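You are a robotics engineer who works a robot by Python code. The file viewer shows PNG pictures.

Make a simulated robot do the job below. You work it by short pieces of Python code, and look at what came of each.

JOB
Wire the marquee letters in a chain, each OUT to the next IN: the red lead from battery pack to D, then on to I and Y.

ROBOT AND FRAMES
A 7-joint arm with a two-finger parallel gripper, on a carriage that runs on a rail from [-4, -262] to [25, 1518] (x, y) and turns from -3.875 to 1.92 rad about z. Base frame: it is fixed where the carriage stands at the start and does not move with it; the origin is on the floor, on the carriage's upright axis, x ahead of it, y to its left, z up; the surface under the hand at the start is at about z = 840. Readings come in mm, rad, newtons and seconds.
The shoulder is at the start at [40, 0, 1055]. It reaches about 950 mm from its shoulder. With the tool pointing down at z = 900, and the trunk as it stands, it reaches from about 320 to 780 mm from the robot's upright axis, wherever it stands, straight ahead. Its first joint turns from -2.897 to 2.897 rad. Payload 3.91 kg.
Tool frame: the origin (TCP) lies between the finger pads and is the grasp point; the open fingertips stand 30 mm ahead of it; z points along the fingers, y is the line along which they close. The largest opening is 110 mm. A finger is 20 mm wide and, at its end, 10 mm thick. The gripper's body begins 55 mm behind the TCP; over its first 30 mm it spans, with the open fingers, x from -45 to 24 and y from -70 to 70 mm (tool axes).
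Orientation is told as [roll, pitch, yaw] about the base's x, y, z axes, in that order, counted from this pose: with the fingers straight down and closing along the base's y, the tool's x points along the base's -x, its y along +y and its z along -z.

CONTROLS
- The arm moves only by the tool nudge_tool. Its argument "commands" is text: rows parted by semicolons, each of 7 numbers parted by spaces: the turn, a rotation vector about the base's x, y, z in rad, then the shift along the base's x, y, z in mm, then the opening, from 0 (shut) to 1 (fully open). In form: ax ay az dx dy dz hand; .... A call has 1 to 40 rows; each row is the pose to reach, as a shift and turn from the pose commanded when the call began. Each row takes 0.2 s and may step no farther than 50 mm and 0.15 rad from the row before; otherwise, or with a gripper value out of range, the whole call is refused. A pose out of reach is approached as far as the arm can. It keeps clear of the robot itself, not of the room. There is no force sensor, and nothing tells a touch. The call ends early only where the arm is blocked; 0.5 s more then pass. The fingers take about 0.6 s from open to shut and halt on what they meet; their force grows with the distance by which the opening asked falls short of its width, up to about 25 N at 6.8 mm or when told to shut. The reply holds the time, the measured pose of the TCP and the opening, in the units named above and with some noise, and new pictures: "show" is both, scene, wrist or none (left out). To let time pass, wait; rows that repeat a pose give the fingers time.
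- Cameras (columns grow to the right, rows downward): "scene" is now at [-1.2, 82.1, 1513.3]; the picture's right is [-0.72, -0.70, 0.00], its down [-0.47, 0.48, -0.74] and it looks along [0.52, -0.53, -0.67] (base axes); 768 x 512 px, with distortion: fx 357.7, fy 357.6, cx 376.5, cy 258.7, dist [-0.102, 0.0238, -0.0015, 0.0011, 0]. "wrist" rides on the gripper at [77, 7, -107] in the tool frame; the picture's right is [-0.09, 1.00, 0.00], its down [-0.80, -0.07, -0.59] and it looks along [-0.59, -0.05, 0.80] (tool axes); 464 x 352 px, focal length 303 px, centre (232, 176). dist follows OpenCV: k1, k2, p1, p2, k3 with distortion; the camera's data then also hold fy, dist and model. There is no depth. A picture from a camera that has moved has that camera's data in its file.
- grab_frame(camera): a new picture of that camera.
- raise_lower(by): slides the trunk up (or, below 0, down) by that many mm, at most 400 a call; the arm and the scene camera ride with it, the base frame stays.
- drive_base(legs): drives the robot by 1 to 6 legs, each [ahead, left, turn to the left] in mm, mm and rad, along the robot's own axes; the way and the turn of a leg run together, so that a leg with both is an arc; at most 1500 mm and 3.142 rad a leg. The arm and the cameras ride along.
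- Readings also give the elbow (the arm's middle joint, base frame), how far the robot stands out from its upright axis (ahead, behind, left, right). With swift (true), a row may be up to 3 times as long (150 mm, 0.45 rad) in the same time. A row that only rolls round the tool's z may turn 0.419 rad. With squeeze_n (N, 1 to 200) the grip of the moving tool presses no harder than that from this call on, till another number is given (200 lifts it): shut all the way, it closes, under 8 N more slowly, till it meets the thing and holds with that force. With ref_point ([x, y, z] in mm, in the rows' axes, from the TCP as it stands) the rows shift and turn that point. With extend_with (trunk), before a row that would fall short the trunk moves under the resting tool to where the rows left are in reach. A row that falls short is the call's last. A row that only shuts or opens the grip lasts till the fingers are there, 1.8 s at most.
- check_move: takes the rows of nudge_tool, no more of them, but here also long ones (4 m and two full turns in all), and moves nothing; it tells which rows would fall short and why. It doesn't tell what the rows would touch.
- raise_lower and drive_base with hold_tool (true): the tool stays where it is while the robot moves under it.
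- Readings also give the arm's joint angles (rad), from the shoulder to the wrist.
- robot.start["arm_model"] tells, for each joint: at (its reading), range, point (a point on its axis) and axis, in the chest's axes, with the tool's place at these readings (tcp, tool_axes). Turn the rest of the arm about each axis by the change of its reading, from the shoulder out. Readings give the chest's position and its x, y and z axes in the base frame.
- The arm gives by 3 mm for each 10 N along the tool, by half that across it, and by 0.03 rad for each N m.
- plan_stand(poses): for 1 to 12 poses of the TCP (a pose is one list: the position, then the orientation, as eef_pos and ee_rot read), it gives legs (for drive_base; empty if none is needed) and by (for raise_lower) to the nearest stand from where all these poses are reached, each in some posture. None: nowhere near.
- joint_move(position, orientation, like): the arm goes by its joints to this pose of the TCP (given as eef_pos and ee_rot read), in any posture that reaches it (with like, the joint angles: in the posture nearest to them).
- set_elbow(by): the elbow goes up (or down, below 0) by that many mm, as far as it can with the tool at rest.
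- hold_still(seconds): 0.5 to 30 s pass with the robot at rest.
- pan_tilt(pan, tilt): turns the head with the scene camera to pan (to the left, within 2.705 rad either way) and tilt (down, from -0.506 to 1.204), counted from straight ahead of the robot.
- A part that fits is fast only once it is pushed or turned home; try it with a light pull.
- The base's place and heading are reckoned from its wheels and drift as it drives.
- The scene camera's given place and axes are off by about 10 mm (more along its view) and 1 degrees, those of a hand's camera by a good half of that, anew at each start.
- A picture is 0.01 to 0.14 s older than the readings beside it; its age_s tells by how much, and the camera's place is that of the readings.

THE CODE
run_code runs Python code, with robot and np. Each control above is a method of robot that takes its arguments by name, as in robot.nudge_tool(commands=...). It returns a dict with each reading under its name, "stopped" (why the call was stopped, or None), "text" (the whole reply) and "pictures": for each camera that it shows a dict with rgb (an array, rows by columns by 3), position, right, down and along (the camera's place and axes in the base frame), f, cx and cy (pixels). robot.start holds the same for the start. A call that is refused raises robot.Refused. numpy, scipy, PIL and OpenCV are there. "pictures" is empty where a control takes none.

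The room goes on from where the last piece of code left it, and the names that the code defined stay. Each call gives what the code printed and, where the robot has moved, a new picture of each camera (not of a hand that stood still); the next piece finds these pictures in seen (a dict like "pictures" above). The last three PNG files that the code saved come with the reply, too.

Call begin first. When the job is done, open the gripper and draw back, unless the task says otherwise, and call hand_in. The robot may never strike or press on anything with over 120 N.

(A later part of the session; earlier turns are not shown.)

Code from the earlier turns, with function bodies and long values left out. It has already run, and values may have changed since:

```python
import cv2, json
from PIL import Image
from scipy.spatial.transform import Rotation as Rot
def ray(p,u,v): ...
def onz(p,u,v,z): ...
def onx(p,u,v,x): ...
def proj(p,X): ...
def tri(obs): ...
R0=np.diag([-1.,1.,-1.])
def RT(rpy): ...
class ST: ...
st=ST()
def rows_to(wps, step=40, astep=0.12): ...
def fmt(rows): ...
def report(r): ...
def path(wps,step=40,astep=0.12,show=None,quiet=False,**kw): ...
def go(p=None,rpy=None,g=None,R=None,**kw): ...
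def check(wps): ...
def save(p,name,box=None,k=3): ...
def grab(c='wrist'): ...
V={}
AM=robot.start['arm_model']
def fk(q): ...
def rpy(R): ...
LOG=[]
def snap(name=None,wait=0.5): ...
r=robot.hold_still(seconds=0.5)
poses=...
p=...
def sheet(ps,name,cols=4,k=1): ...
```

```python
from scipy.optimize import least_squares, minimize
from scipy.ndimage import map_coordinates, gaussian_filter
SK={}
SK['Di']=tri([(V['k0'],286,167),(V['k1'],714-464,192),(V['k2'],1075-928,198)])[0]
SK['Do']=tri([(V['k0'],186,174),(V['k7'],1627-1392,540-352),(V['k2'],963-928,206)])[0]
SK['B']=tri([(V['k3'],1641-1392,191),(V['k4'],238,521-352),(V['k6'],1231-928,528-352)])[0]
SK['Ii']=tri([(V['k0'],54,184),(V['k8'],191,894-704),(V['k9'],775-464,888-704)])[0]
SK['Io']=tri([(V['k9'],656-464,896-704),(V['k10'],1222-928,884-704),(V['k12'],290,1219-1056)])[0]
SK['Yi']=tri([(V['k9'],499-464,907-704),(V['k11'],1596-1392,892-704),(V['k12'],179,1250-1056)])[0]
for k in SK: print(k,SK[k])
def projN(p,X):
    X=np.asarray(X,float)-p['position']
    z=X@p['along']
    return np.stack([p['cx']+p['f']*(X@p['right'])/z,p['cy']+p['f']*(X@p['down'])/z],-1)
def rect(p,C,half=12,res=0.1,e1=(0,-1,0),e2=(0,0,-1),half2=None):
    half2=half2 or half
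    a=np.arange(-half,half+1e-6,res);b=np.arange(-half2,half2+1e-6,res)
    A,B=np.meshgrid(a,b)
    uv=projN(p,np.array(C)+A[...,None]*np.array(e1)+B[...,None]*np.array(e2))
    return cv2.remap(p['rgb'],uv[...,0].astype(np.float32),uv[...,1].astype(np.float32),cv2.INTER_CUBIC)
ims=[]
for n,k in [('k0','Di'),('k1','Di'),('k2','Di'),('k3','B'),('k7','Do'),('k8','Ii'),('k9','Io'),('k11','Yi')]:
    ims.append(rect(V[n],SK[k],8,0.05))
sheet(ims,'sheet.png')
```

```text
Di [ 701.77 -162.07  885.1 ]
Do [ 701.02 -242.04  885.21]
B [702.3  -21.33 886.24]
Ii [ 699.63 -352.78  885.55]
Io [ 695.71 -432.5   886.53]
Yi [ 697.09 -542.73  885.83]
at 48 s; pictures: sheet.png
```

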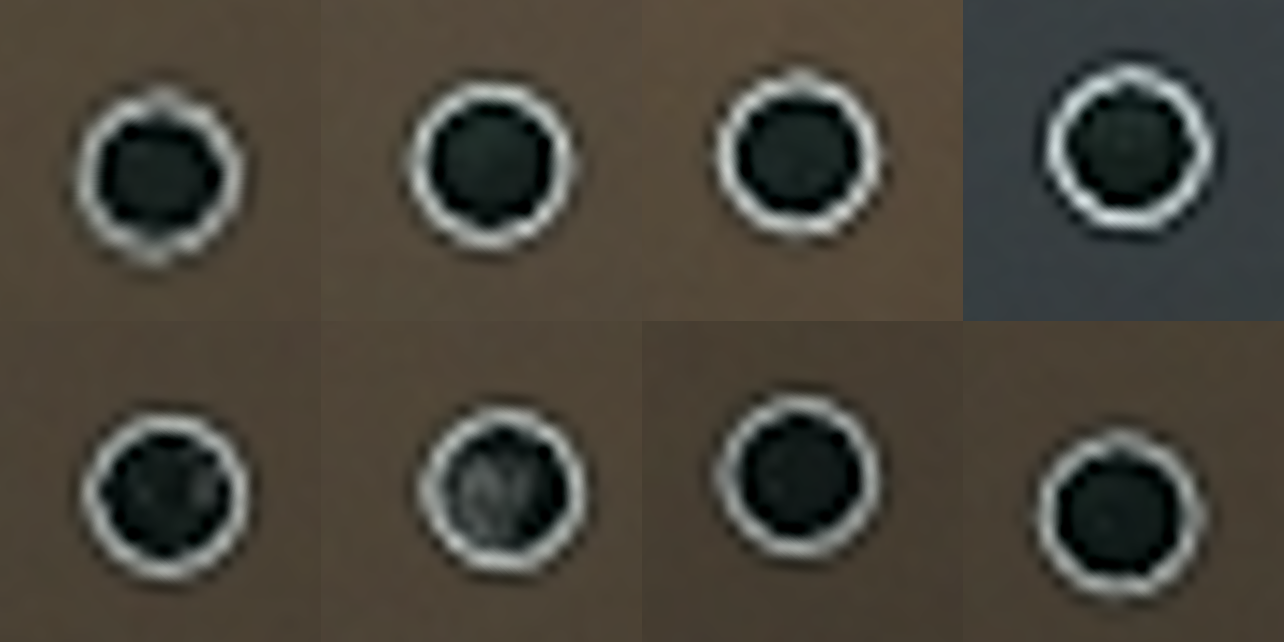

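```python
def ringfit(p,C,search=5,rad=3.75,mask=None):
    res=0.1;half=search+6
    im=rect(p,C,half,res).astype(np.float32); g=im[...,2]*0.5+im[...,1]*0.5
    a=np.arange(-5.2,5.21,res);A,B=np.meshgrid(a,a);Rr=np.hypot(A,B)
    T=np.exp(-((Rr-rad)/0.45)**2)*1.0-0.6/(1+np.exp((Rr-rad+0.5)/0.2))
    M=((Rr<5.2)&(Rr>2.2)).astype(np.float32)
    sc=cv2.matchTemplate(g,T.astype(np.float32),cv2.TM_CCOEFF_NORMED,mask=M)
    sc=np.nan_to_num(sc,nan=-1,posinf=-1,neginf=-1)
    j,i=np.unravel_index(np.argmax(sc),sc.shape)
    a=(i-(sc.shape[1]-1)/2)*res;b=(j-(sc.shape[0]-1)/2)*res
    X=np.array(C)+np.array([0,-a,-b])
    return projN(p,X),float(sc[j,i]),X
obs=[]
for i in range(16):
    p=V['k%d'%i]
    for k in SK:
        uv=projN(p,SK[k])
        if 12<uv[0]<452 and 10<uv[1]<250:
            u,scv,X=ringfit(p,SK[k])
            if scv>0.72: obs.append(('k%d'%i,k,u))
            print(i,k,u,round(scv,2),end=' | ')
    print()
def camR(p): 
    M=np.stack([p['right'],p['down'],p['along']],1);U,_,Vt=np.linalg.svd(M);return U@Vt
def mk(p,pos,Rc,f=None):
    q=dict(p);q['position']=pos;q['right'],q['down'],q['along']=Rc.T
    if f: q['f']=f
    return q
# camera in tool frame from readings
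for p in [V['k%d'%i] for i in range(16)]:
    Rt=RT(p['rot']);print(Rt.T@(p['position']-p['eef']),Rot.from_matrix(Rt.T@camR(p)).as_rotvec()*1000)
```

```text
0 Di [285.64 166.44] 0.83 | 0 Do [185.64 173.78] 0.86 | 0 Ii [ 53.51 183.25] 0.8 | 
1 Di [249.97 192.1 ] 0.89 | 1 Do [133.96 199.97] 0.88 | 
2 Di [146.97 197.63] 0.82 | 2 Do [ 35.17 205.23] 0.79 | 2 B [353.91 183.16] 0.58 | 
3 Di [ 50.1  204.48] 0.72 | 3 B [248.54 190.79] 0.76 | 
4 Di [ 79.01 179.14] 0.7 | 4 B [237.17 168.13] 0.59 | 
5 Di [185.01 186.4 ] 0.78 | 5 Do [123.06 194.65] 0.29 | 5 B [338.38 153.38] 0.77 | 5 Ii [ 54.68 214.93] 0.29 | 
6 Di [145.92 165.59] 0.86 | 6 Do [ 25.84 157.7 ] 0.81 | 6 B [303.08 175.96] 0.61 | 
7 Di [355.98 179.98] 0.51 | 7 Do [234.34 188.07] 0.85 | 7 Ii [ 70.6  198.04] 0.21 | 
8 Do [357.28 178.01] 0.29 | 8 Ii [190.3  189.93] 0.77 | 8 Io [ 76.83 202.66] 0.2 | 
9 Ii [310.85 183.69] 0.84 | 9 Io [191.25 191.99] 0.8 | 9 Yi [ 34.54 202.81] 0.79 | 
10 Ii [418.47 171.22] 0.72 | 10 Io [293.97 179.91] 0.84 | 10 Yi [130.79 191.15] 0.67 | 
11 Io [378.6 182.7] 0.27 | 11 Yi [203.85 187.64] 0.88 | 
12 Ii [393.35 134.67] 0.81 | 12 Io [289.61 162.74] 0.74 | 12 Yi [178.13 193.12] 0.7 | 
13 Di [359.07 151.15] 0.24 | 13 Do [307.17 154.49] 0.76 | 13 B [445.87 146.6 ] 0.23 | 13 Ii [201.26 164.28] 0.77 | 13 Io [ 96.15 174.07] 0.41 | 
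14 Di [436.31 164.02] 0.74 | 14 Do [339.96 157.95] 0.73 | 14 Ii [227.51 150.9 ] 0.77 | 14 Io [157.82 146.51] 0.68 | 14 Yi [ 74.18 141.32] 0.73 | 
15 Di [285.36 163.63] 0.83 | 15 Do [185.3  170.45] 0.82 | 15 Ii [ 53.21 179.46] 0.73 | 
[  78.96    7.32 -106.39] [-482.48 -526.82 1597.36]
[  78.48    5.52 -108.41] [-481.56 -526.1  1596.6 ]
[  77.82    6.92 -108.38] [-482.51 -525.61 1597.41]
[  77.13    8.02 -107.99] [-483.36 -524.83 1598.27]
[  78.55    5.86 -107.69] [-483.42 -526.33 1598.03]
[  76.17    6.13 -105.4 ] [-484.15 -527.44 1596.49]
[  78.17    6.13 -106.24] [-484.39 -526.34 1595.33]
[  77.51    6.16 -106.19] [-478.91 -525.42 1597.29]
[  76.99    5.39 -106.31] [-480.14 -525.18 1596.58]
[  76.76    6.19 -107.11] [-481.18 -528.24 1596.13]
[  77.33    6.44 -108.27] [-482.15 -523.48 1595.4 ]
[  78.71    6.67 -107.86] [-480.24 -526.04 1596.95]
[  76.38    6.64 -106.82] [-482.04 -527.36 1595.1 ]
[  77.85    7.06 -108.56] [-480.54 -527.18 1598.5 ]
[  77.93    5.97 -107.01] [-481.61 -525.93 1596.64]
[  79.11    6.6  -105.87] [-481.41 -525.62 1597.52]
at 48 s; pictures: none, as the robot has not moved
```

```python
obs=[]
for i in range(16):
    p=V['k%d'%i]
    for k in SK:
        uv=projN(p,SK[k])
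        if 12<uv[0]<452 and 10<uv[1]<250:
            u,scv,X=ringfit(p,SK[k])
            if scv>0.69 or (k=='B' and scv>0.585 ) or (i,k)==(14,'Io'): obs.append(('k%d'%i,k,u))
keys=list(SK)
TC=np.mean([RT(V['k%d'%i]['rot']).T@(V['k%d'%i]['position']-V['k%d'%i]['eef']) for i in range(16)],0)
RC=Rot.from_matrix([RT(V['k%d'%i]['rot']).T@camR(V['k%d'%i]) for i in range(16)]).mean().as_matrix()
print(TC)
def src(p,mode):
    if mode=='cam': return p['position'],camR(p)
    if mode=='eef': R=RT(p['rot']);return p['eef']+R@TC,R@RC
    if mode=='fk': t,R=fk(p['q']);return t+np.array([-4,-232.5,885.2])+R@TC,R@RC
    if mode=='cmd': R=p['cmdR'];return p['cmdp']+R@TC,R@RC
def corr(p,x,mode='cam'):
    pos,Rc=src(p,mode)
    return mk(p,pos+Rc@x[:3],Rc@Rot.from_rotvec(x[3:6]/1000).as_matrix(),303.1+x[6])
def res(x,mode):
    P={n:corr(V[n],x,mode) for n in set(o[0] for o in obs)}
    S=x[7:].reshape(-1,3)
    r=[projN(P[n],S[keys.index(k)])-u for n,k,u in obs]
    return np.concatenate(r+[x[:3]/5*0.3,x[3:6]/10*0.3,[x[6]/2*0.3]])
for mode in ['eef','fk','cmd','cam']:
    x0=np.r_[np.zeros(7),np.concatenate([SK[k] for k in keys])]
    o=least_squares(res,x0,args=(mode,));print(mode,'rms',np.sqrt(np.mean(o.fun[:-7]**2)),o.x[:7]);
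print(o.x[7:].reshape(-1,3),keys)
for ob,rr in zip(obs,o.fun[:-7].reshape(-1,2)): print(ob[:2],rr,end='; ')
```

```text
[  77.74    6.44 -107.16]
eef rms 0.716545170347217 [  1.05  -6.76  -1.36   1.83 -10.15   7.72   0.22]
fk rms 0.7558293700102474 [ 1.94 -3.76  0.55 -7.67 -8.47  7.62 -3.66]
cmd rms 1.0675028356487815 [-5.   -7.4  -7.09  3.51 -6.92  8.55  7.05]
cam rms 0.5646308087525174 [ -0.65  -7.24  -1.59  -2.19 -11.97   6.82  -0.77]
[[ 696.55 -164.97  879.71]
 [ 694.86 -245.07  879.74]
 [ 700.18  -24.99  879.48]
 [ 692.58 -355.21  880.41]
 [ 691.1  -434.88  880.81]
 [ 689.3  -544.71  880.57]] ['Di', 'Do', 'B', 'Ii', 'Io', 'Yi']
('k0', 'Di') [0.08 0.42]; ('k0', 'Do') [0.37 0.17]; ('k0', 'Ii') [0.45 0.79]; ('k1', 'Di') [0.3  0.13]; ('k1', 'Do') [ 1.17 -0.09]; ('k2', 'Di') [-0.49  0.13]; ('k2', 'Do') [-0.46  0.1 ]; ('k3', 'Di') [-0.6  -1.26]; ('k3', 'B') [-1.2  -1.13]; ('k4', 'Di') [ 0.59 -0.38]; ('k4', 'B') [0.62 0.25]; ('k5', 'Di') [0.58 0.36]; ('k5', 'B') [0.65 0.69]; ('k6', 'Di') [0.73 0.01]; ('k6', 'Do') [ 0.12 -0.29]; ('k6', 'B') [0.24 0.37]; ('k7', 'Do') [-0.36  0.3 ]; ('k8', 'Ii') [1.12 0.05]; ('k9', 'Ii') [ 0.46 -0.78]; ('k9', 'Io') [ 0.1  -0.32]; ('k9', 'Yi') [-0.21 -0.63]; ('k10', 'Ii') [-0.52 -0.03]; ('k10', 'Io') [-0.17  0.46]; ('k11', 'Yi') [-0.19  1.23]; ('k12', 'Ii') [-0.13 -0.54]; ('k12', 'Io') [ 0.16 -0.27]; ('k12', 'Yi') [ 0.36 -0.73]; ('k13', 'Do') [-0.06 -0.7 ]; ('k13', 'Ii') [-0.52 -0.24]; ('k14', 'Di') [ 0.03 -0.15]; ('k14', 'Do') [ 0.04 -0.36]; ('k14', 'Ii') [-0.03 -0.14]; ('k14', 'Io') [-0.18  0.04]; ('k14', 'Yi') [ 0.23 -0.22]; ('k15', 'Di') [-0.87  0.93]; ('k15', 'Do') [-0.85  0.7 ]; ('k15', 'Ii') [-1.21  1.12];
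at 48 s; pictures: none, as the robot has not moved
```

```python
poses=[([590,-200,935],[0,0,0]),([560,-200,960],[0,-0.85,0]),([560,-110,960],[0,-0.5,-0.8]),([560,-290,960],[0,-0.5,0.8]),([570,-200,960],[0.5,-0.4,0]),([570,-200,960],[-0.5,-0.4,0]),([560,-130,950],[0,0.1,-0.6]),([560,-270,950],[0,0.1,0.6]),([520,-280,1000],[0,-0.5,0])]
for i,(P,A) in enumerate(poses):
    go(P,A,quiet=True); p=snap('k%d'%(i+16))
go([480,0,1000],[0,0,0],quiet=True)
for i,g in enumerate([1,0.6,0.3,0.11,0.0]):
    go(g=g,quiet=True); p=snap('g%d'%i); print(p['w'])
go(g=0.4)
sheet([V['k%d'%i] for i in range(16,25)]+[V['g%d'%i] for i in range(2,5)],'sheet.png')
sheet([V['g%d'%i]['rgb'][110:290,90:400] for i in range(0,5)],'f.png',cols=2,k=3)
```

```text
109.8
66.2
33.4
12.3
0.2
t 79.9 pos [480.4, -0.4, 999.3] rot [-0.004, 0.003, -0.003] w 43.6 stopped None | cmd [ 480.    0. 1000.] | q [-0.199, 0.297, 0.365, 1.492, -0.108, 1.377, 0.572]
at 80 s; pictures: scene, wrist, sheet.png, f.png
```

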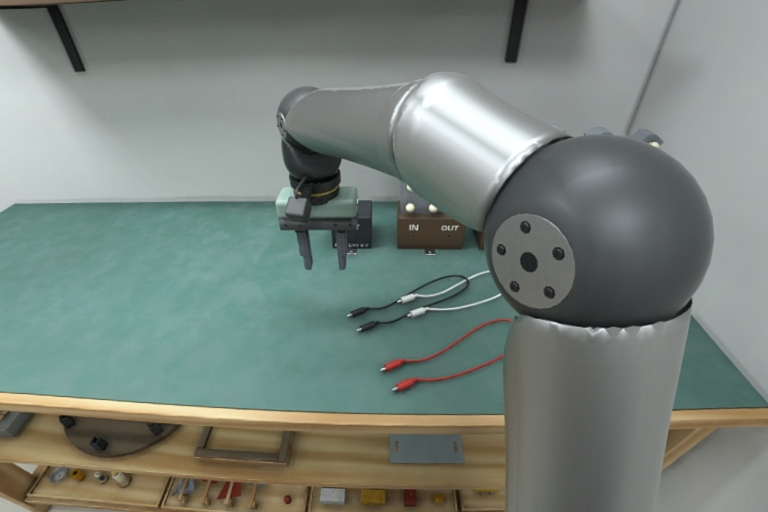

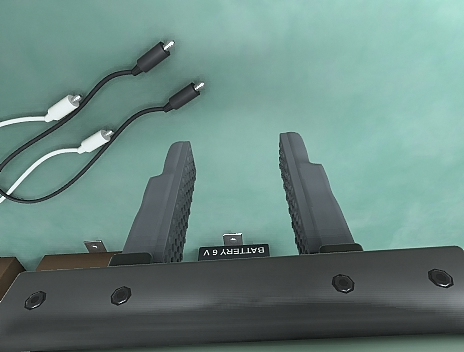

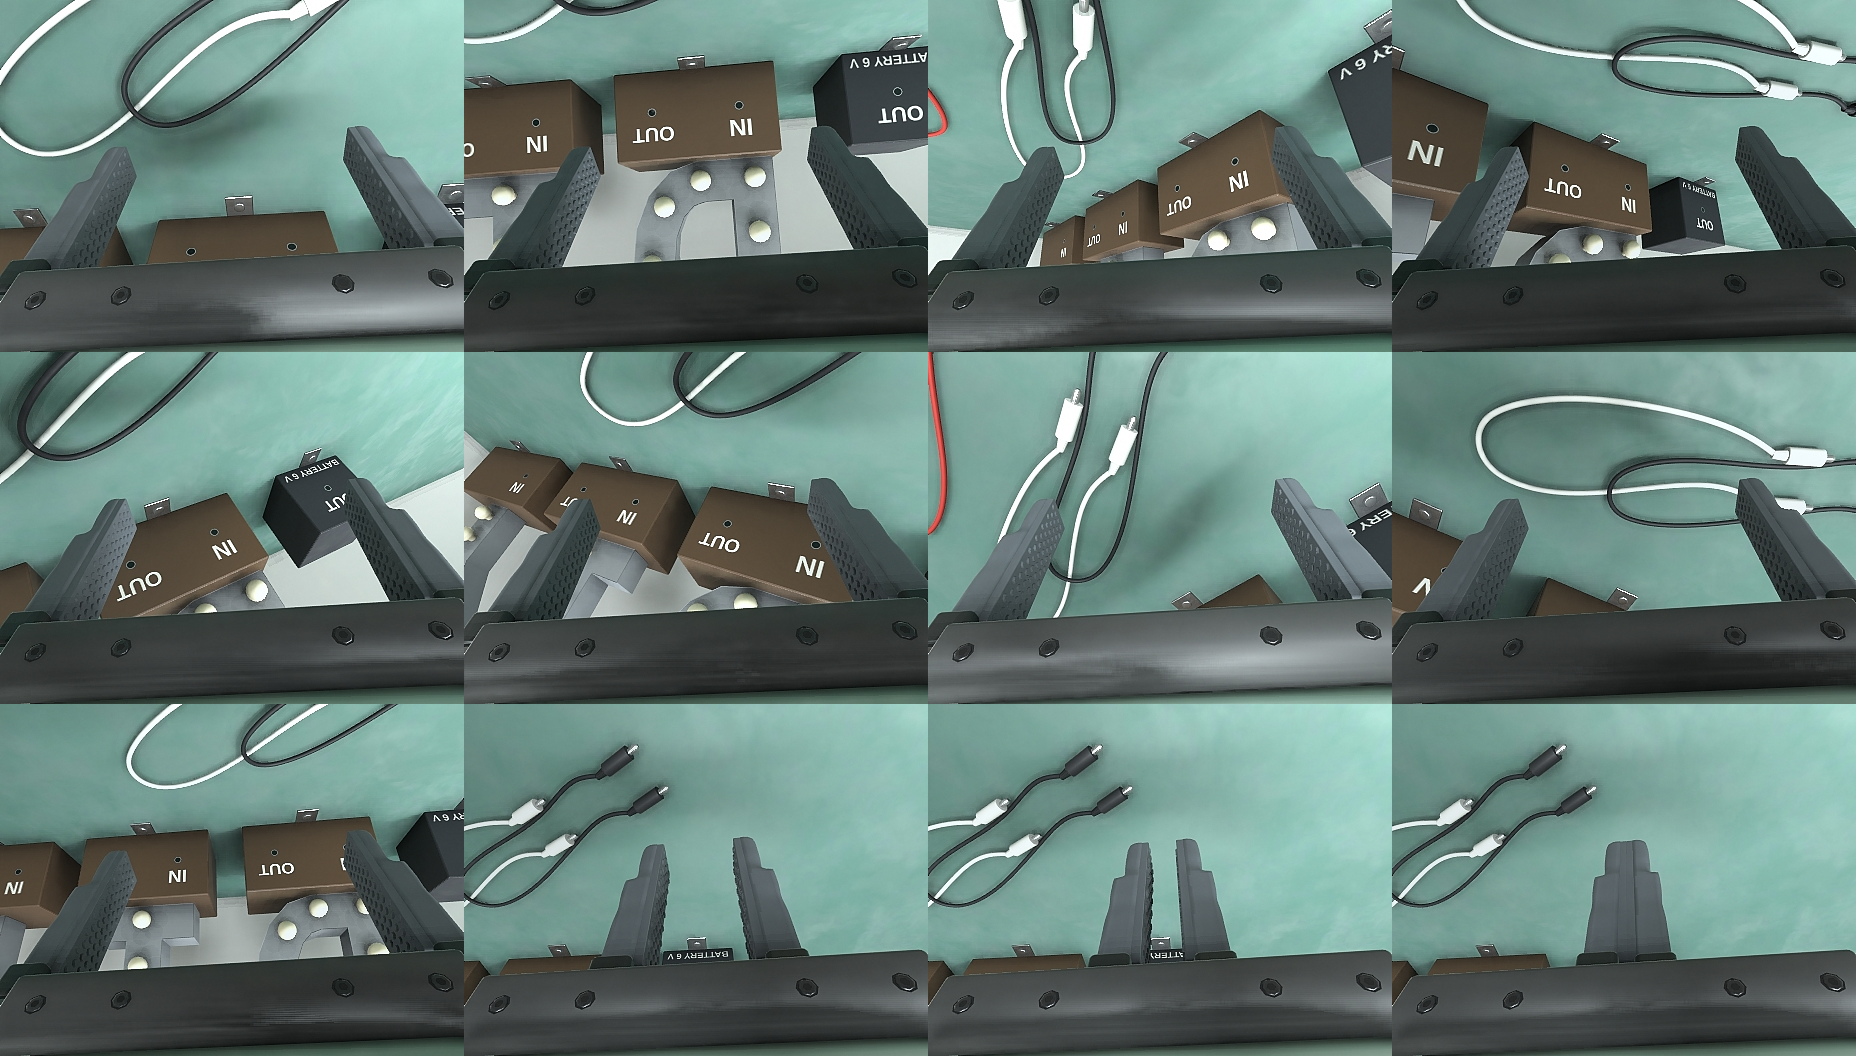

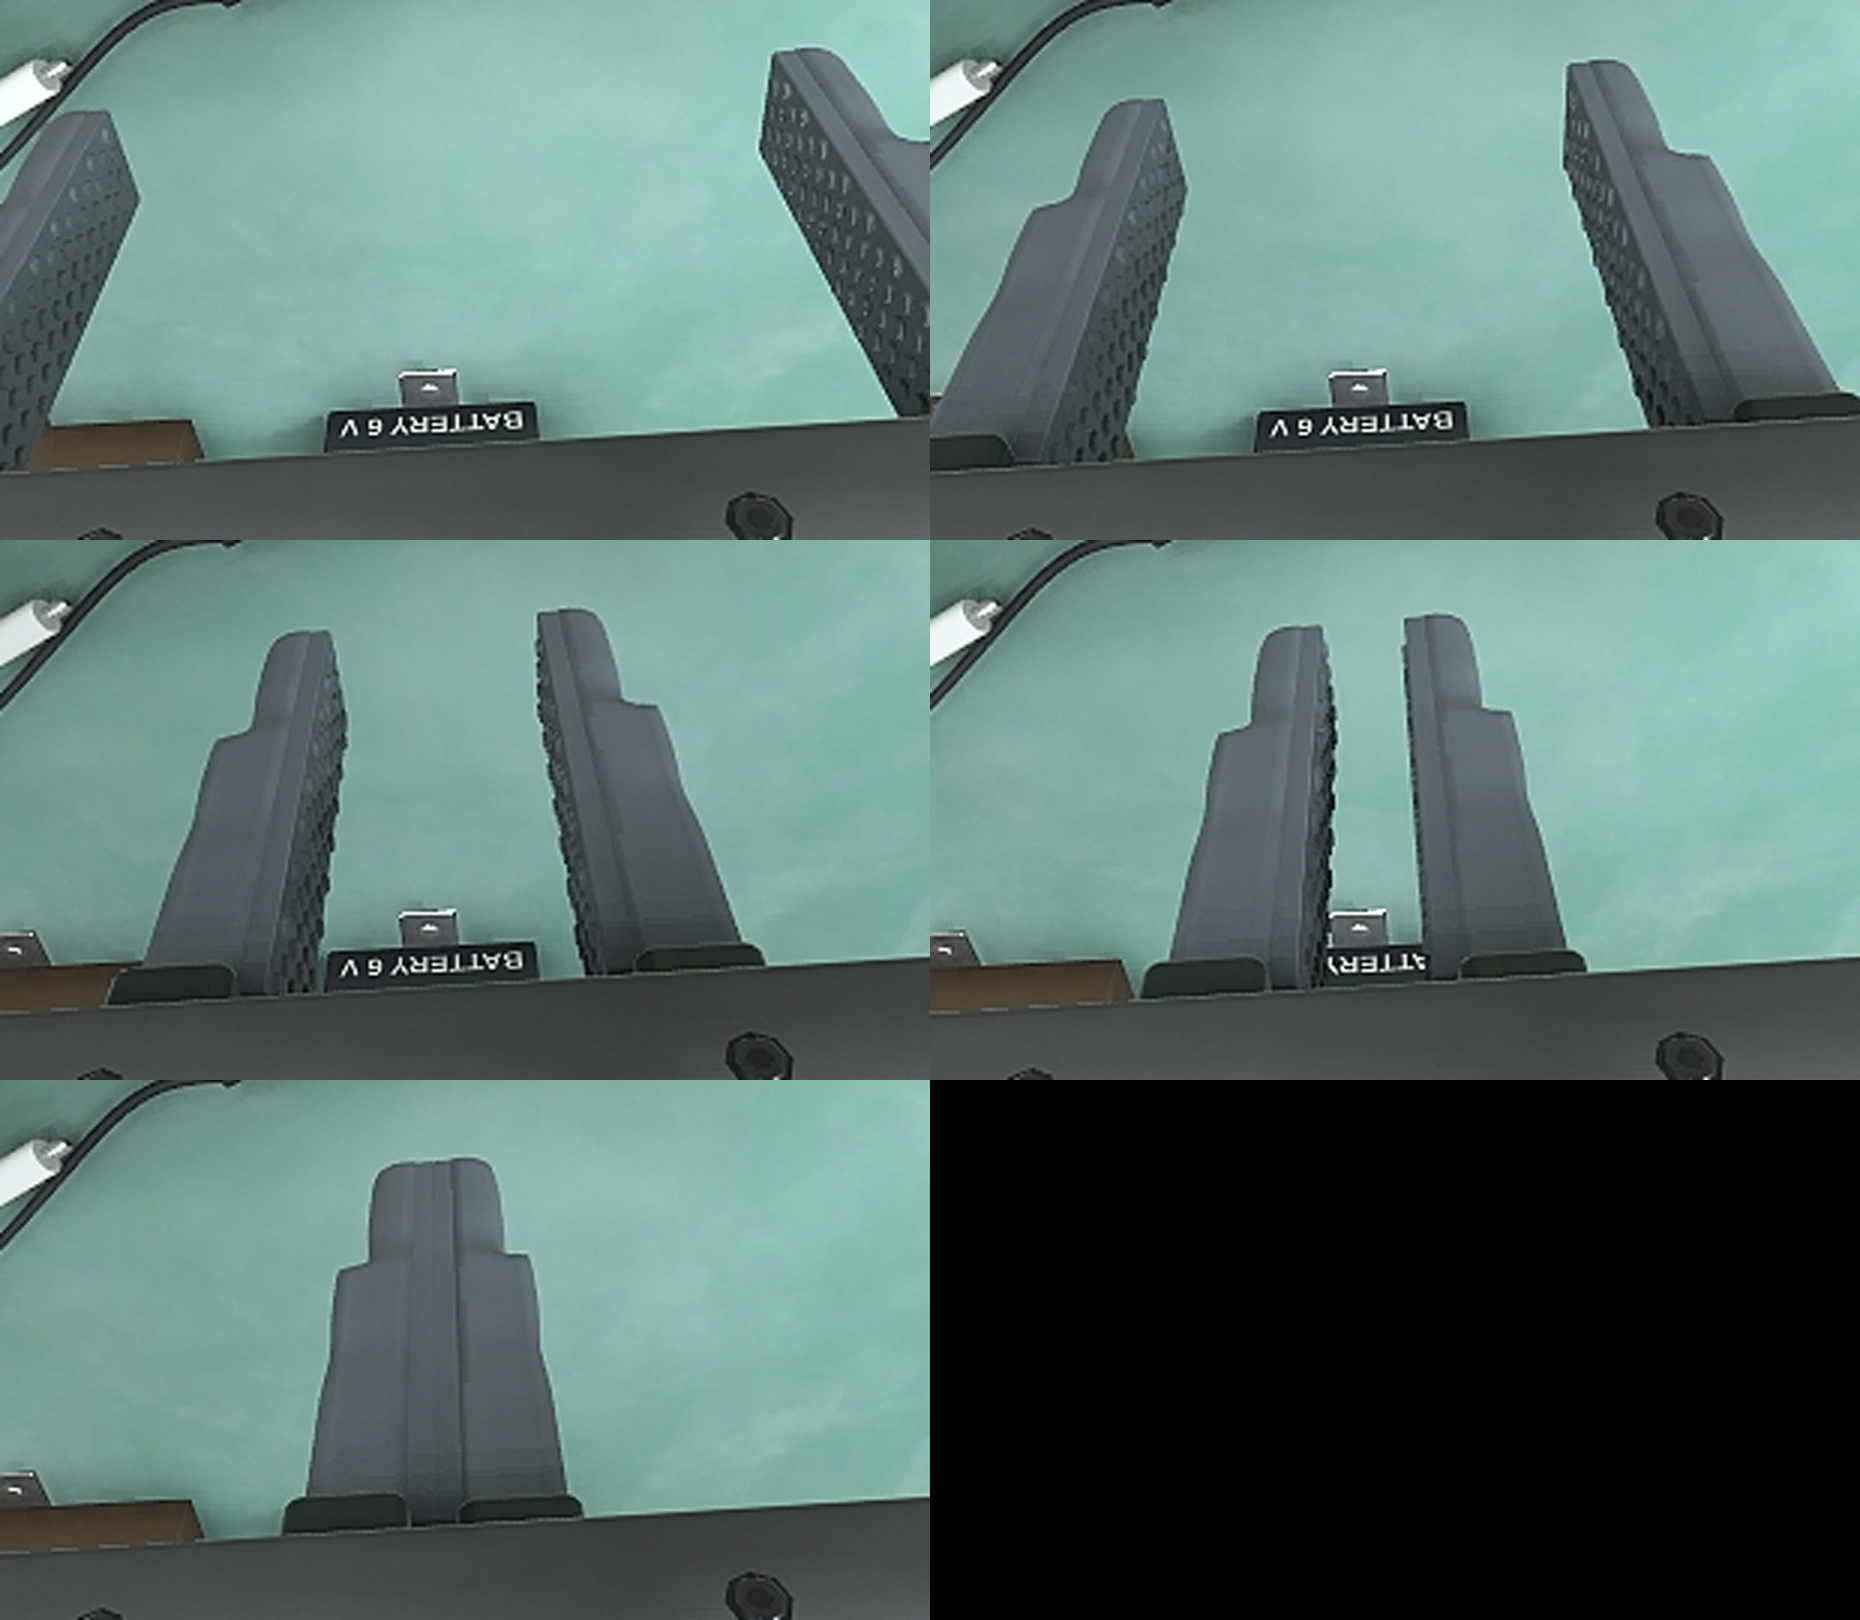

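```python
x1=o.x.copy()
for k,Xs in zip(keys,x1[7:].reshape(-1,3)): SK[k]=Xs
obs=[]
for i in range(25):
    p=corr(V['k%d'%i],x1)
    for k in SK:
        uv=projN(p,SK[k])
        if 8<uv[0]<456 and 8<uv[1]<255:
            u,scv,X=ringfit(p,SK[k],search=3)
            if i>=16: print(i,k,u,u-uv,round(scv,2))
            if scv>0.68 or (k=='B' and scv>0.585 ): obs.append(('k%d'%i,k,u))
AL=[p for p in LOG if p['name'] and p['name'][0] in 'kg' and p['name']!='k0']
TC=np.mean([RT(p['rot']).T@(p['position']-p['eef']) for p in AL],0)
RC=Rot.from_matrix([RT(p['rot']).T@camR(p) for p in AL]).mean().as_matrix()
CH=np.mean([p['eef']-fk(p['q'])[0] for p in AL],0);print('CH',CH,np.std([p['eef']-fk(p['q'])[0] for p in AL],0))
def toolpose(p,w=(0.5,0.25,0.25)):
    R1=camR(p)@RC.T;t1=p['position']-R1@TC
    R2=RT(p['rot']);t2=p['eef']
    t3,R3=fk(p['q']);t3=t3+CH
    U,_,Vt=np.linalg.svd(R3);R3=U@Vt
    return w[0]*t1+w[1]*t2+w[2]*t3,Rot.from_matrix([R1,R2,R3]).mean(weights=np.array(w)+1e-9).as_matrix()
def camfrom(p,t,R,x):
    return mk(p,t+R@(TC+x[:3]),R@RC@Rot.from_rotvec(x[3:6]/1000).as_matrix(),303.1+x[6])
def res2(x,TP):
    P={n:camfrom(V[n],*TP[n],x) for n in TP}
    S=x[7:].reshape(-1,3)
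    r=[projN(P[n],S[keys.index(k)])-u for n,k,u in obs]
    return np.concatenate(r+[x[:3]/5*0.5,x[3:6]/10*0.5,[x[6]/1*0.5]])
for w in [(1,0,0),(0,1,0),(0,0,1),(0.34,0.33,0.33),(0.7,0.15,0.15),(0.5,0.25,0.25)]:
    TP={n:toolpose(V[n],w) for n in set(o_[0] for o_ in obs)}
    o2=least_squares(res2,np.r_[np.zeros(7),x1[7:]],args=(TP,));print(w,'rms',np.sqrt(np.mean(o2.fun[:-7]**2)),o2.x[:7])
print(o2.x[7:].reshape(-1,3))
J=o2.jac;print(np.sqrt(np.diag(np.linalg.inv(J.T@J)))[:10]*0.5)
pt=camfrom(V['g0'],np.zeros(3),np.eye(3),o2.x)
for X in [(10,-54.9,30),(-10,-54.9,30),(10,54.9,30),(-10,54.9,30)]: print(X,projN(pt,X))
print([(90+(a+.5)/3-.5,110+(b+.5)/3-.5) for a,b in [(108,111),(140,199),(772,52),(759,149)]])
```

```text
16 Di [291.41 246.19] [-0.4  -0.08] 0.77
16 Do [190.63 251.21] [-0.29  0.31] 0.78
17 Di [274.6  104.78] [0.81 0.36] 0.76
17 Do [187.38 112.26] [0.78 0.46] 0.73
17 B [433.26  91.1 ] [ 2.   -0.07] 0.71
17 Ii [ 71.57 122.27] [ 1.23 -0.01] 0.77
18 Di [306.46 160.9 ] [ 0.31 -2.07] 0.76
18 Do [248.84 187.93] [ 0.38 -1.62] 0.74
18 Ii [194.39 213.37] [ 0.33 -1.69] 0.68
18 Io [165.77 226.36] [ 0.11 -2.01] 0.38
18 Yi [135.9  241.11] [-0.14 -0.83] 0.16
19 Di [235.51 186.87] [-1.1   0.75] 0.72
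19 Do [172.61 167.82] [-1.27  0.98] 0.71
19 B [310.49 209.5 ] [-0.04  0.51] 0.45
19 Ii [ 40.16 128.07] [-0.85  1.26] 0.73
20 Di [213.93 179.77] [0.38 0.05] 0.74
20 Do [130.34 212.27] [0.57 0.1 ] 0.8
20 B [327.44 135.54] [ 0.81 -0.58] 0.62
21 Di [351.44 192.44] [0.57 0.78] 0.78
21 Do [263.04 171.31] [0.31 0.74] 0.78
21 Ii [171.06 149.48] [0.39 0.42] 0.78
21 Io [119.07 137.01] [0.29 0.07] 0.6
21 Yi [ 61.53 123.21] [-0.14  0.03] 0.56
23 Ii [ 54.54 218.63] [3.2  1.76] 0.45
24 Di [346.48 142.89] [-0.18  0.41] 0.42
24 Do [273.93 148.2 ] [-0.41  0.35] 0.67
24 Ii [177.32 155.4 ] [-0.34 -0.12] 0.7
24 Io [107.33 159.24] [-2.3  -1.69] 0.22
24 Yi [ 17.87 167.38] [-0.85 -0.3 ] 0.74
CH [  -3.48 -231.86  884.94] [0.75 0.51 0.65]
(1, 0, 0) rms 0.5911962893565941 [  6.14   1.39   2.98  -3.2  -11.36   6.73  -0.59]
(0, 1, 0) rms 0.6819201933630075 [  5.89   1.78   4.01  -1.19 -11.08   7.55  -0.83]
(0, 0, 1) rms 0.7147181762199711 [ 6.33  0.68  2.78 -5.06 -7.74  8.24 -0.01]
(0.34, 0.33, 0.33) rms 0.36325278713386805 [  6.11   1.29   3.27  -3.16 -10.08   7.5   -0.49]
(0.7, 0.15, 0.15) rms 0.4230281111189195 [  6.12   1.34   3.12  -3.18 -10.77   7.08  -0.55]
(0.5, 0.25, 0.25) rms 0.36273102065062063 [  6.11   1.31   3.21  -3.17 -10.38   7.31  -0.52]
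[[ 697.31 -163.17  880.16]
 [ 695.83 -243.12  880.19]
 [ 699.41  -23.23  880.33]
 [ 693.9  -353.29  880.33]
 [ 692.54 -433.18  880.48]
 [ 691.02 -543.41  880.06]]
[0.54 0.47 0.62 1.25 1.17 0.71 0.79 0.3  0.36 0.41]
(10, -54.9, 30) [125.47 144.72]
(-10, -54.9, 30) [136.66 175.9 ]
(10, 54.9, 30) [343.64 125.84]
(-10, 54.9, 30) [339.13 159.76]
[(125.66666666666666, 146.66666666666666), (136.33333333333334, 176.0), (347.0, 127.0), (342.66666666666663, 159.33333333333334)]
at 80 s; pictures: none, as the robot has not moved
```

```python
def px3(a,b): return np.array([90+(a%930+.5)/3-.5,110+(b%540+.5)/3-.5])
FO=[((10,-54.9),px3(108,111)),((-10,-54.9),px3(140,199)),((10,54.9),px3(772,52)),((-10,54.9),px3(759,149)),
    ((10,-33.1),px3(1163,99)),((10,33.1),px3(1568,64)),((10,-16.7),px3(328,630)),((10,16.7),px3(538,612)),((10,-6.15),px3(1321,626)),((10,6.15),px3(1405,618))]
WF=(0.42,0.29,0.29)
TP={n:toolpose(V[n],WF) for n in set(o_[0] for o_ in obs)}
def res3(y):
    x=y[:-3];dw,dz,dx=y[-3:]
    pt=camfrom(V['g0'],np.zeros(3),np.eye(3),x)
    r=[(projN(pt,(a+np.sign(a)*dx,b+np.sign(b)*dw,30+dz))-u)*0.7 for (a,b),u in FO]
    return np.concatenate([res2(x,TP)]+r+[[dz*0.5]])
o3=least_squares(res3,np.r_[o2.x,0,0,0]);print(o3.x[:7],o3.x[-3:],np.sqrt(np.mean(o3.fun[:2*len(obs)]**2)),o3.fun[-21:])
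XC=o3.x[:7].copy()
for k,Xs in zip(keys,o3.x[7:-3].reshape(-1,3)): SK[k]=Xs;print(k,Xs)
def cal(p):
    t,R=toolpose(p,WF);q=camfrom(p,t,R,XC);q['t']=t;q['R']=R;return q
PT=camfrom(V['g0'],np.zeros(3),np.eye(3),XC)
print(PT['position'],PT['along'])
def intool(p):
    q=dict(PT);q['rgb']=p['rgb'];return q
# table height by box bottom corners
print(tri([(cal(V['k0']),321.5,122.5),(cal(V['k1']),758-464,139.5),(cal(V['k17']),773-464,61),(cal(V['k20']),227,493-352),(cal(V['k16']),325,211)]))
go([470,-130,980],[0,0,0],quiet=True); snap('p0')
go([430,-160,960],[0,0,1.0],quiet=True); snap('p1')
go([400,-120,930],[0,0,2.0],quiet=True); snap('p2')
go([520,-100,930],[0,0,2.0]); snap('p3')
sheet([V['p%d'%i] for i in range(4)],'sheet.png',2,2)
```

```text
[ 6.38  0.4   3.37 -3.39 -9.37  7.54 -0.52] [ 0.9  -0.14 -0.5 ] 0.37083228882233993 [-0.16 -0.29 -0.17 -0.11  0.02  0.09 -0.13  0.01 -0.12 -0.01 -0.13  0.01  0.03  0.17 -0.07  0.15 -0.16 -0.15 -0.17  0.02 -0.07]
Di [ 697.2  -163.82  879.96]
Do [ 695.78 -243.75  879.97]
B [699.36 -23.9  880.04]
Ii [ 693.73 -353.86  880.13]
Io [ 692.48 -433.85  880.15]
Yi [ 691.16 -544.19  879.63]
[  84.06    6.98 -103.59] [-0.59 -0.06  0.8 ]
(array([ 700.68, -128.64,  840.22]), [0.83, 0.18, 0.23, 0.61, 0.39])
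t 88.3 pos [520.5, -100.6, 929.4] rot [-0.002, 0.002, 1.994] w 43.6 stopped None | cmd [ 520. -100.  930.] | q [0.003, 0.33, 0.34, 1.642, -0.119, 1.189, -1.63]
at 89 s; pictures: scene, wrist, sheet.png
```

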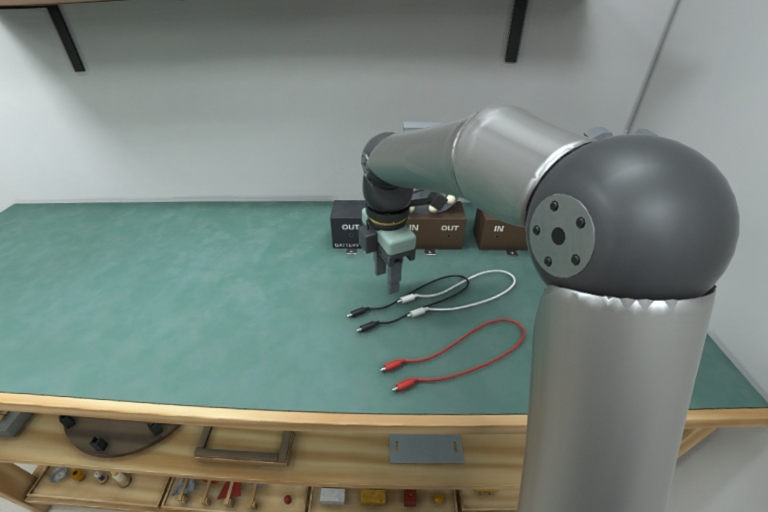

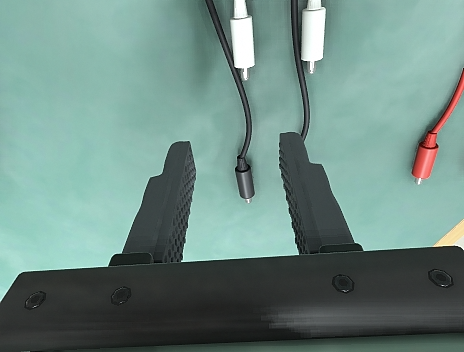

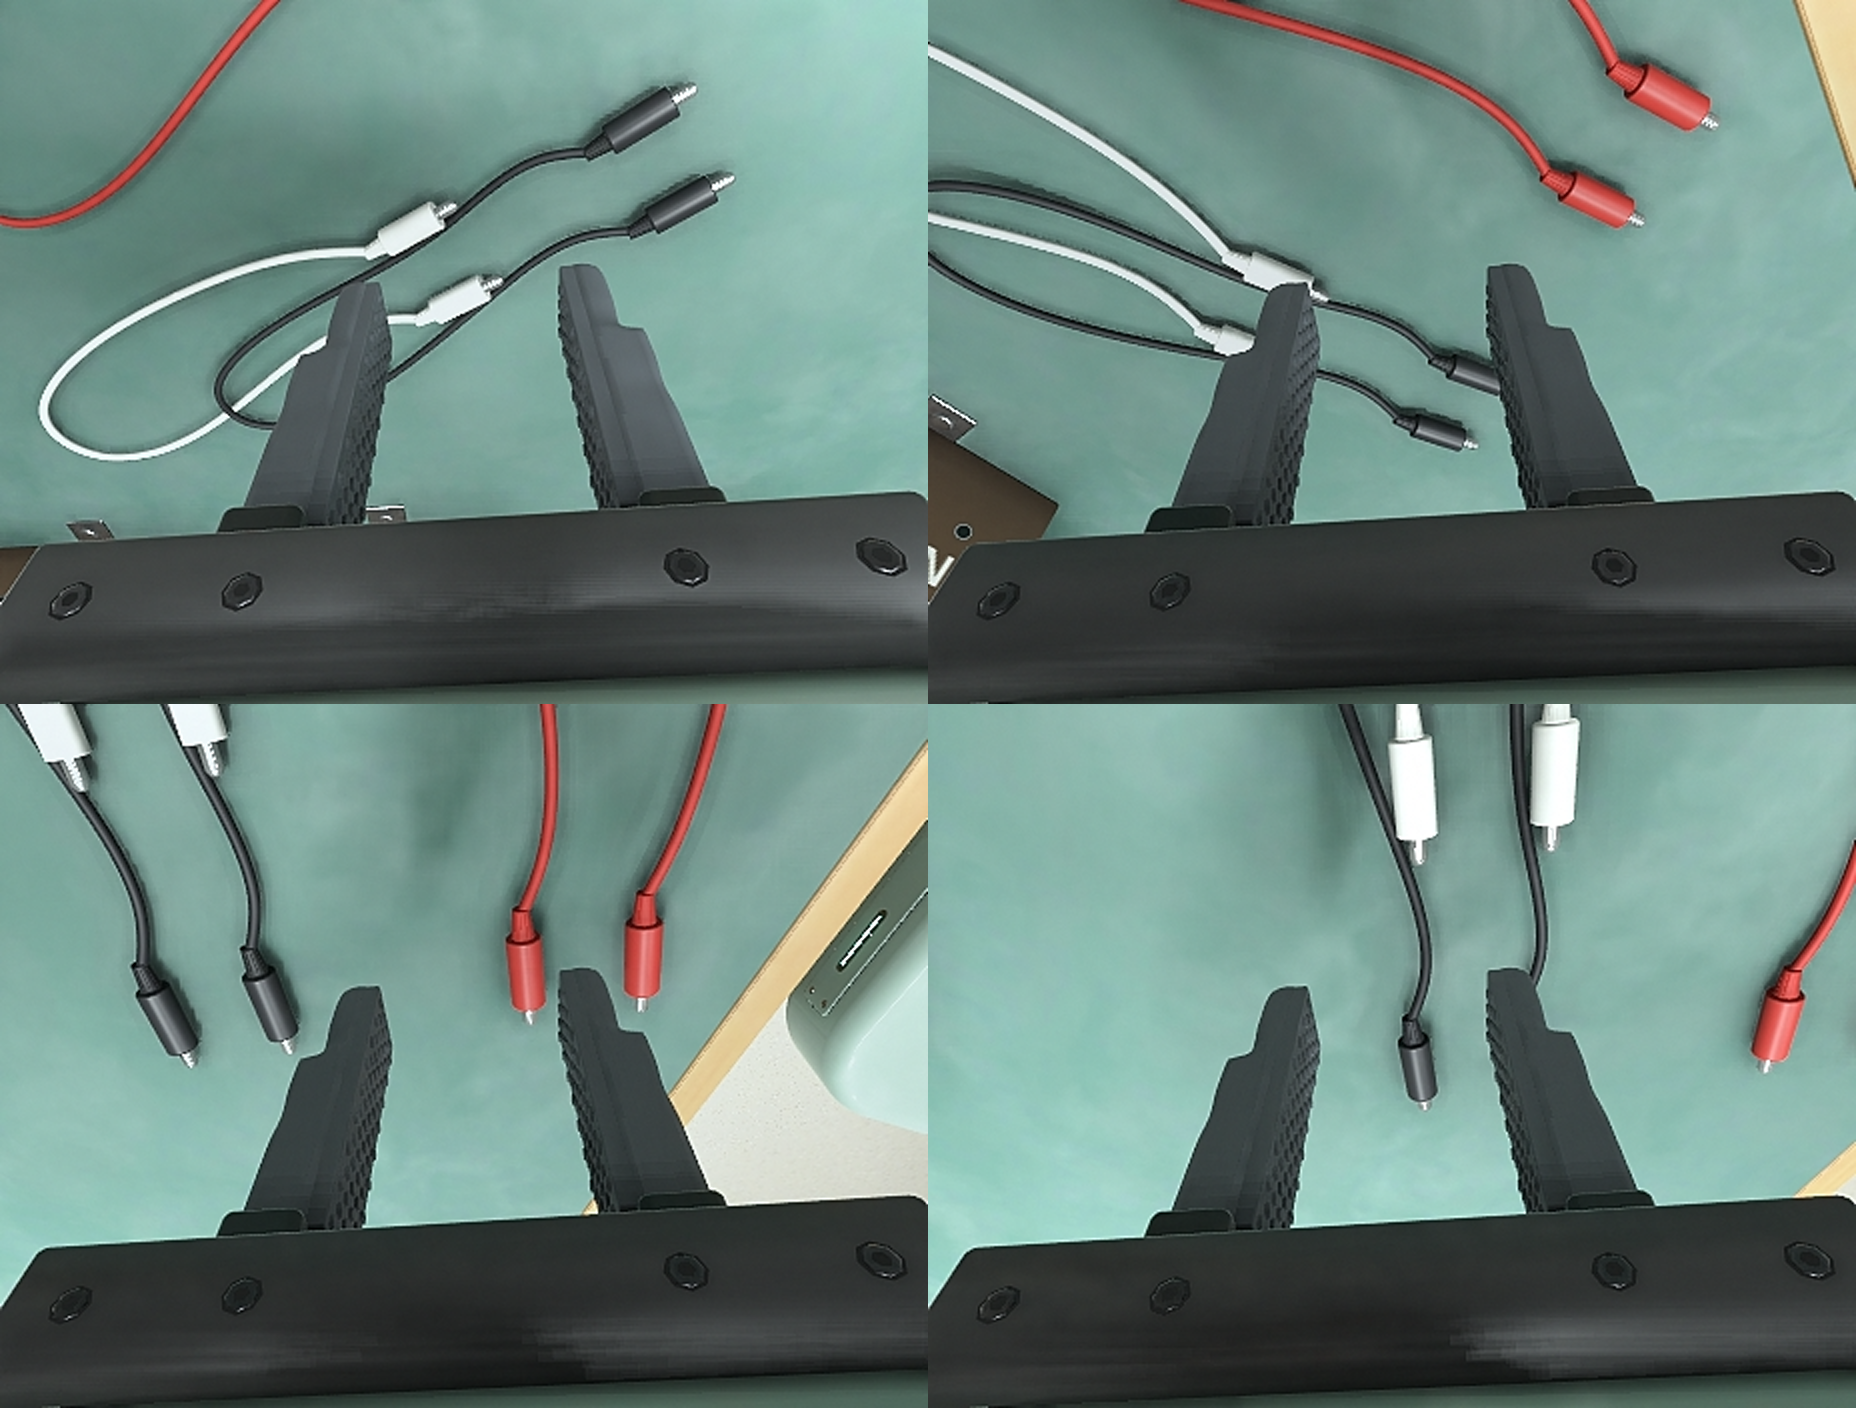

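```python
go([400,-110,910],[0,0,0.45],quiet=True); snap('p4')
go([425,-95,930],[0,0.35,0.45],quiet=True); snap('p5')
go([350,-105,905],[0,-0.2,0.45]); snap('p6')
def top(p,C,half=60,res=0.15,z=847,half2=None,grid=10):
    # picture: right = -y, up = +x
    im=rect(p,(C[0],C[1],z),half,res,e1=(0,-1,0),e2=(-1,0,0),half2=half2).copy()
    h2=half2 or half
    if grid:
        for x in range(int(np.ceil((C[0]-h2)/grid))*grid,int(C[0]+h2)+1,grid):
            v=int(round((C[0]+h2-x)/res));cv2.line(im,(0,v),(8,v),(255,255,0),1);cv2.putText(im,str(x),(10,v+4),0,0.4,(255,255,0),1)
        for y in range(int(np.ceil((C[1]-half)/grid))*grid,int(C[1]+half)+1,grid):
            u=int(round((C[1]+half-y)/res));cv2.line(im,(u,0),(u,8),(255,255,0),1);cv2.putText(im,str(y),(u-14,20),0,0.4,(255,255,0),1)
    return im
sheet([top(cal(V[n]),(355,-125),50,0.16) for n in ['p1','p2','p4','p5','p6']],'sheet.png',3)
sheet([V['p%d'%i] for i in range(4,7)],'w.png',2,2)
```

```text
t 95.8 pos [350.4, -103.4, 904.4] rot [-0.004, -0.198, 0.447] w 43.6 stopped None | cmd [ 350. -105.  905.] | q [-0.15, -0.169, 0.208, 2.302, 0.066, 0.808, -0.127]
at 96 s; pictures: scene, wrist, sheet.png, w.png
```

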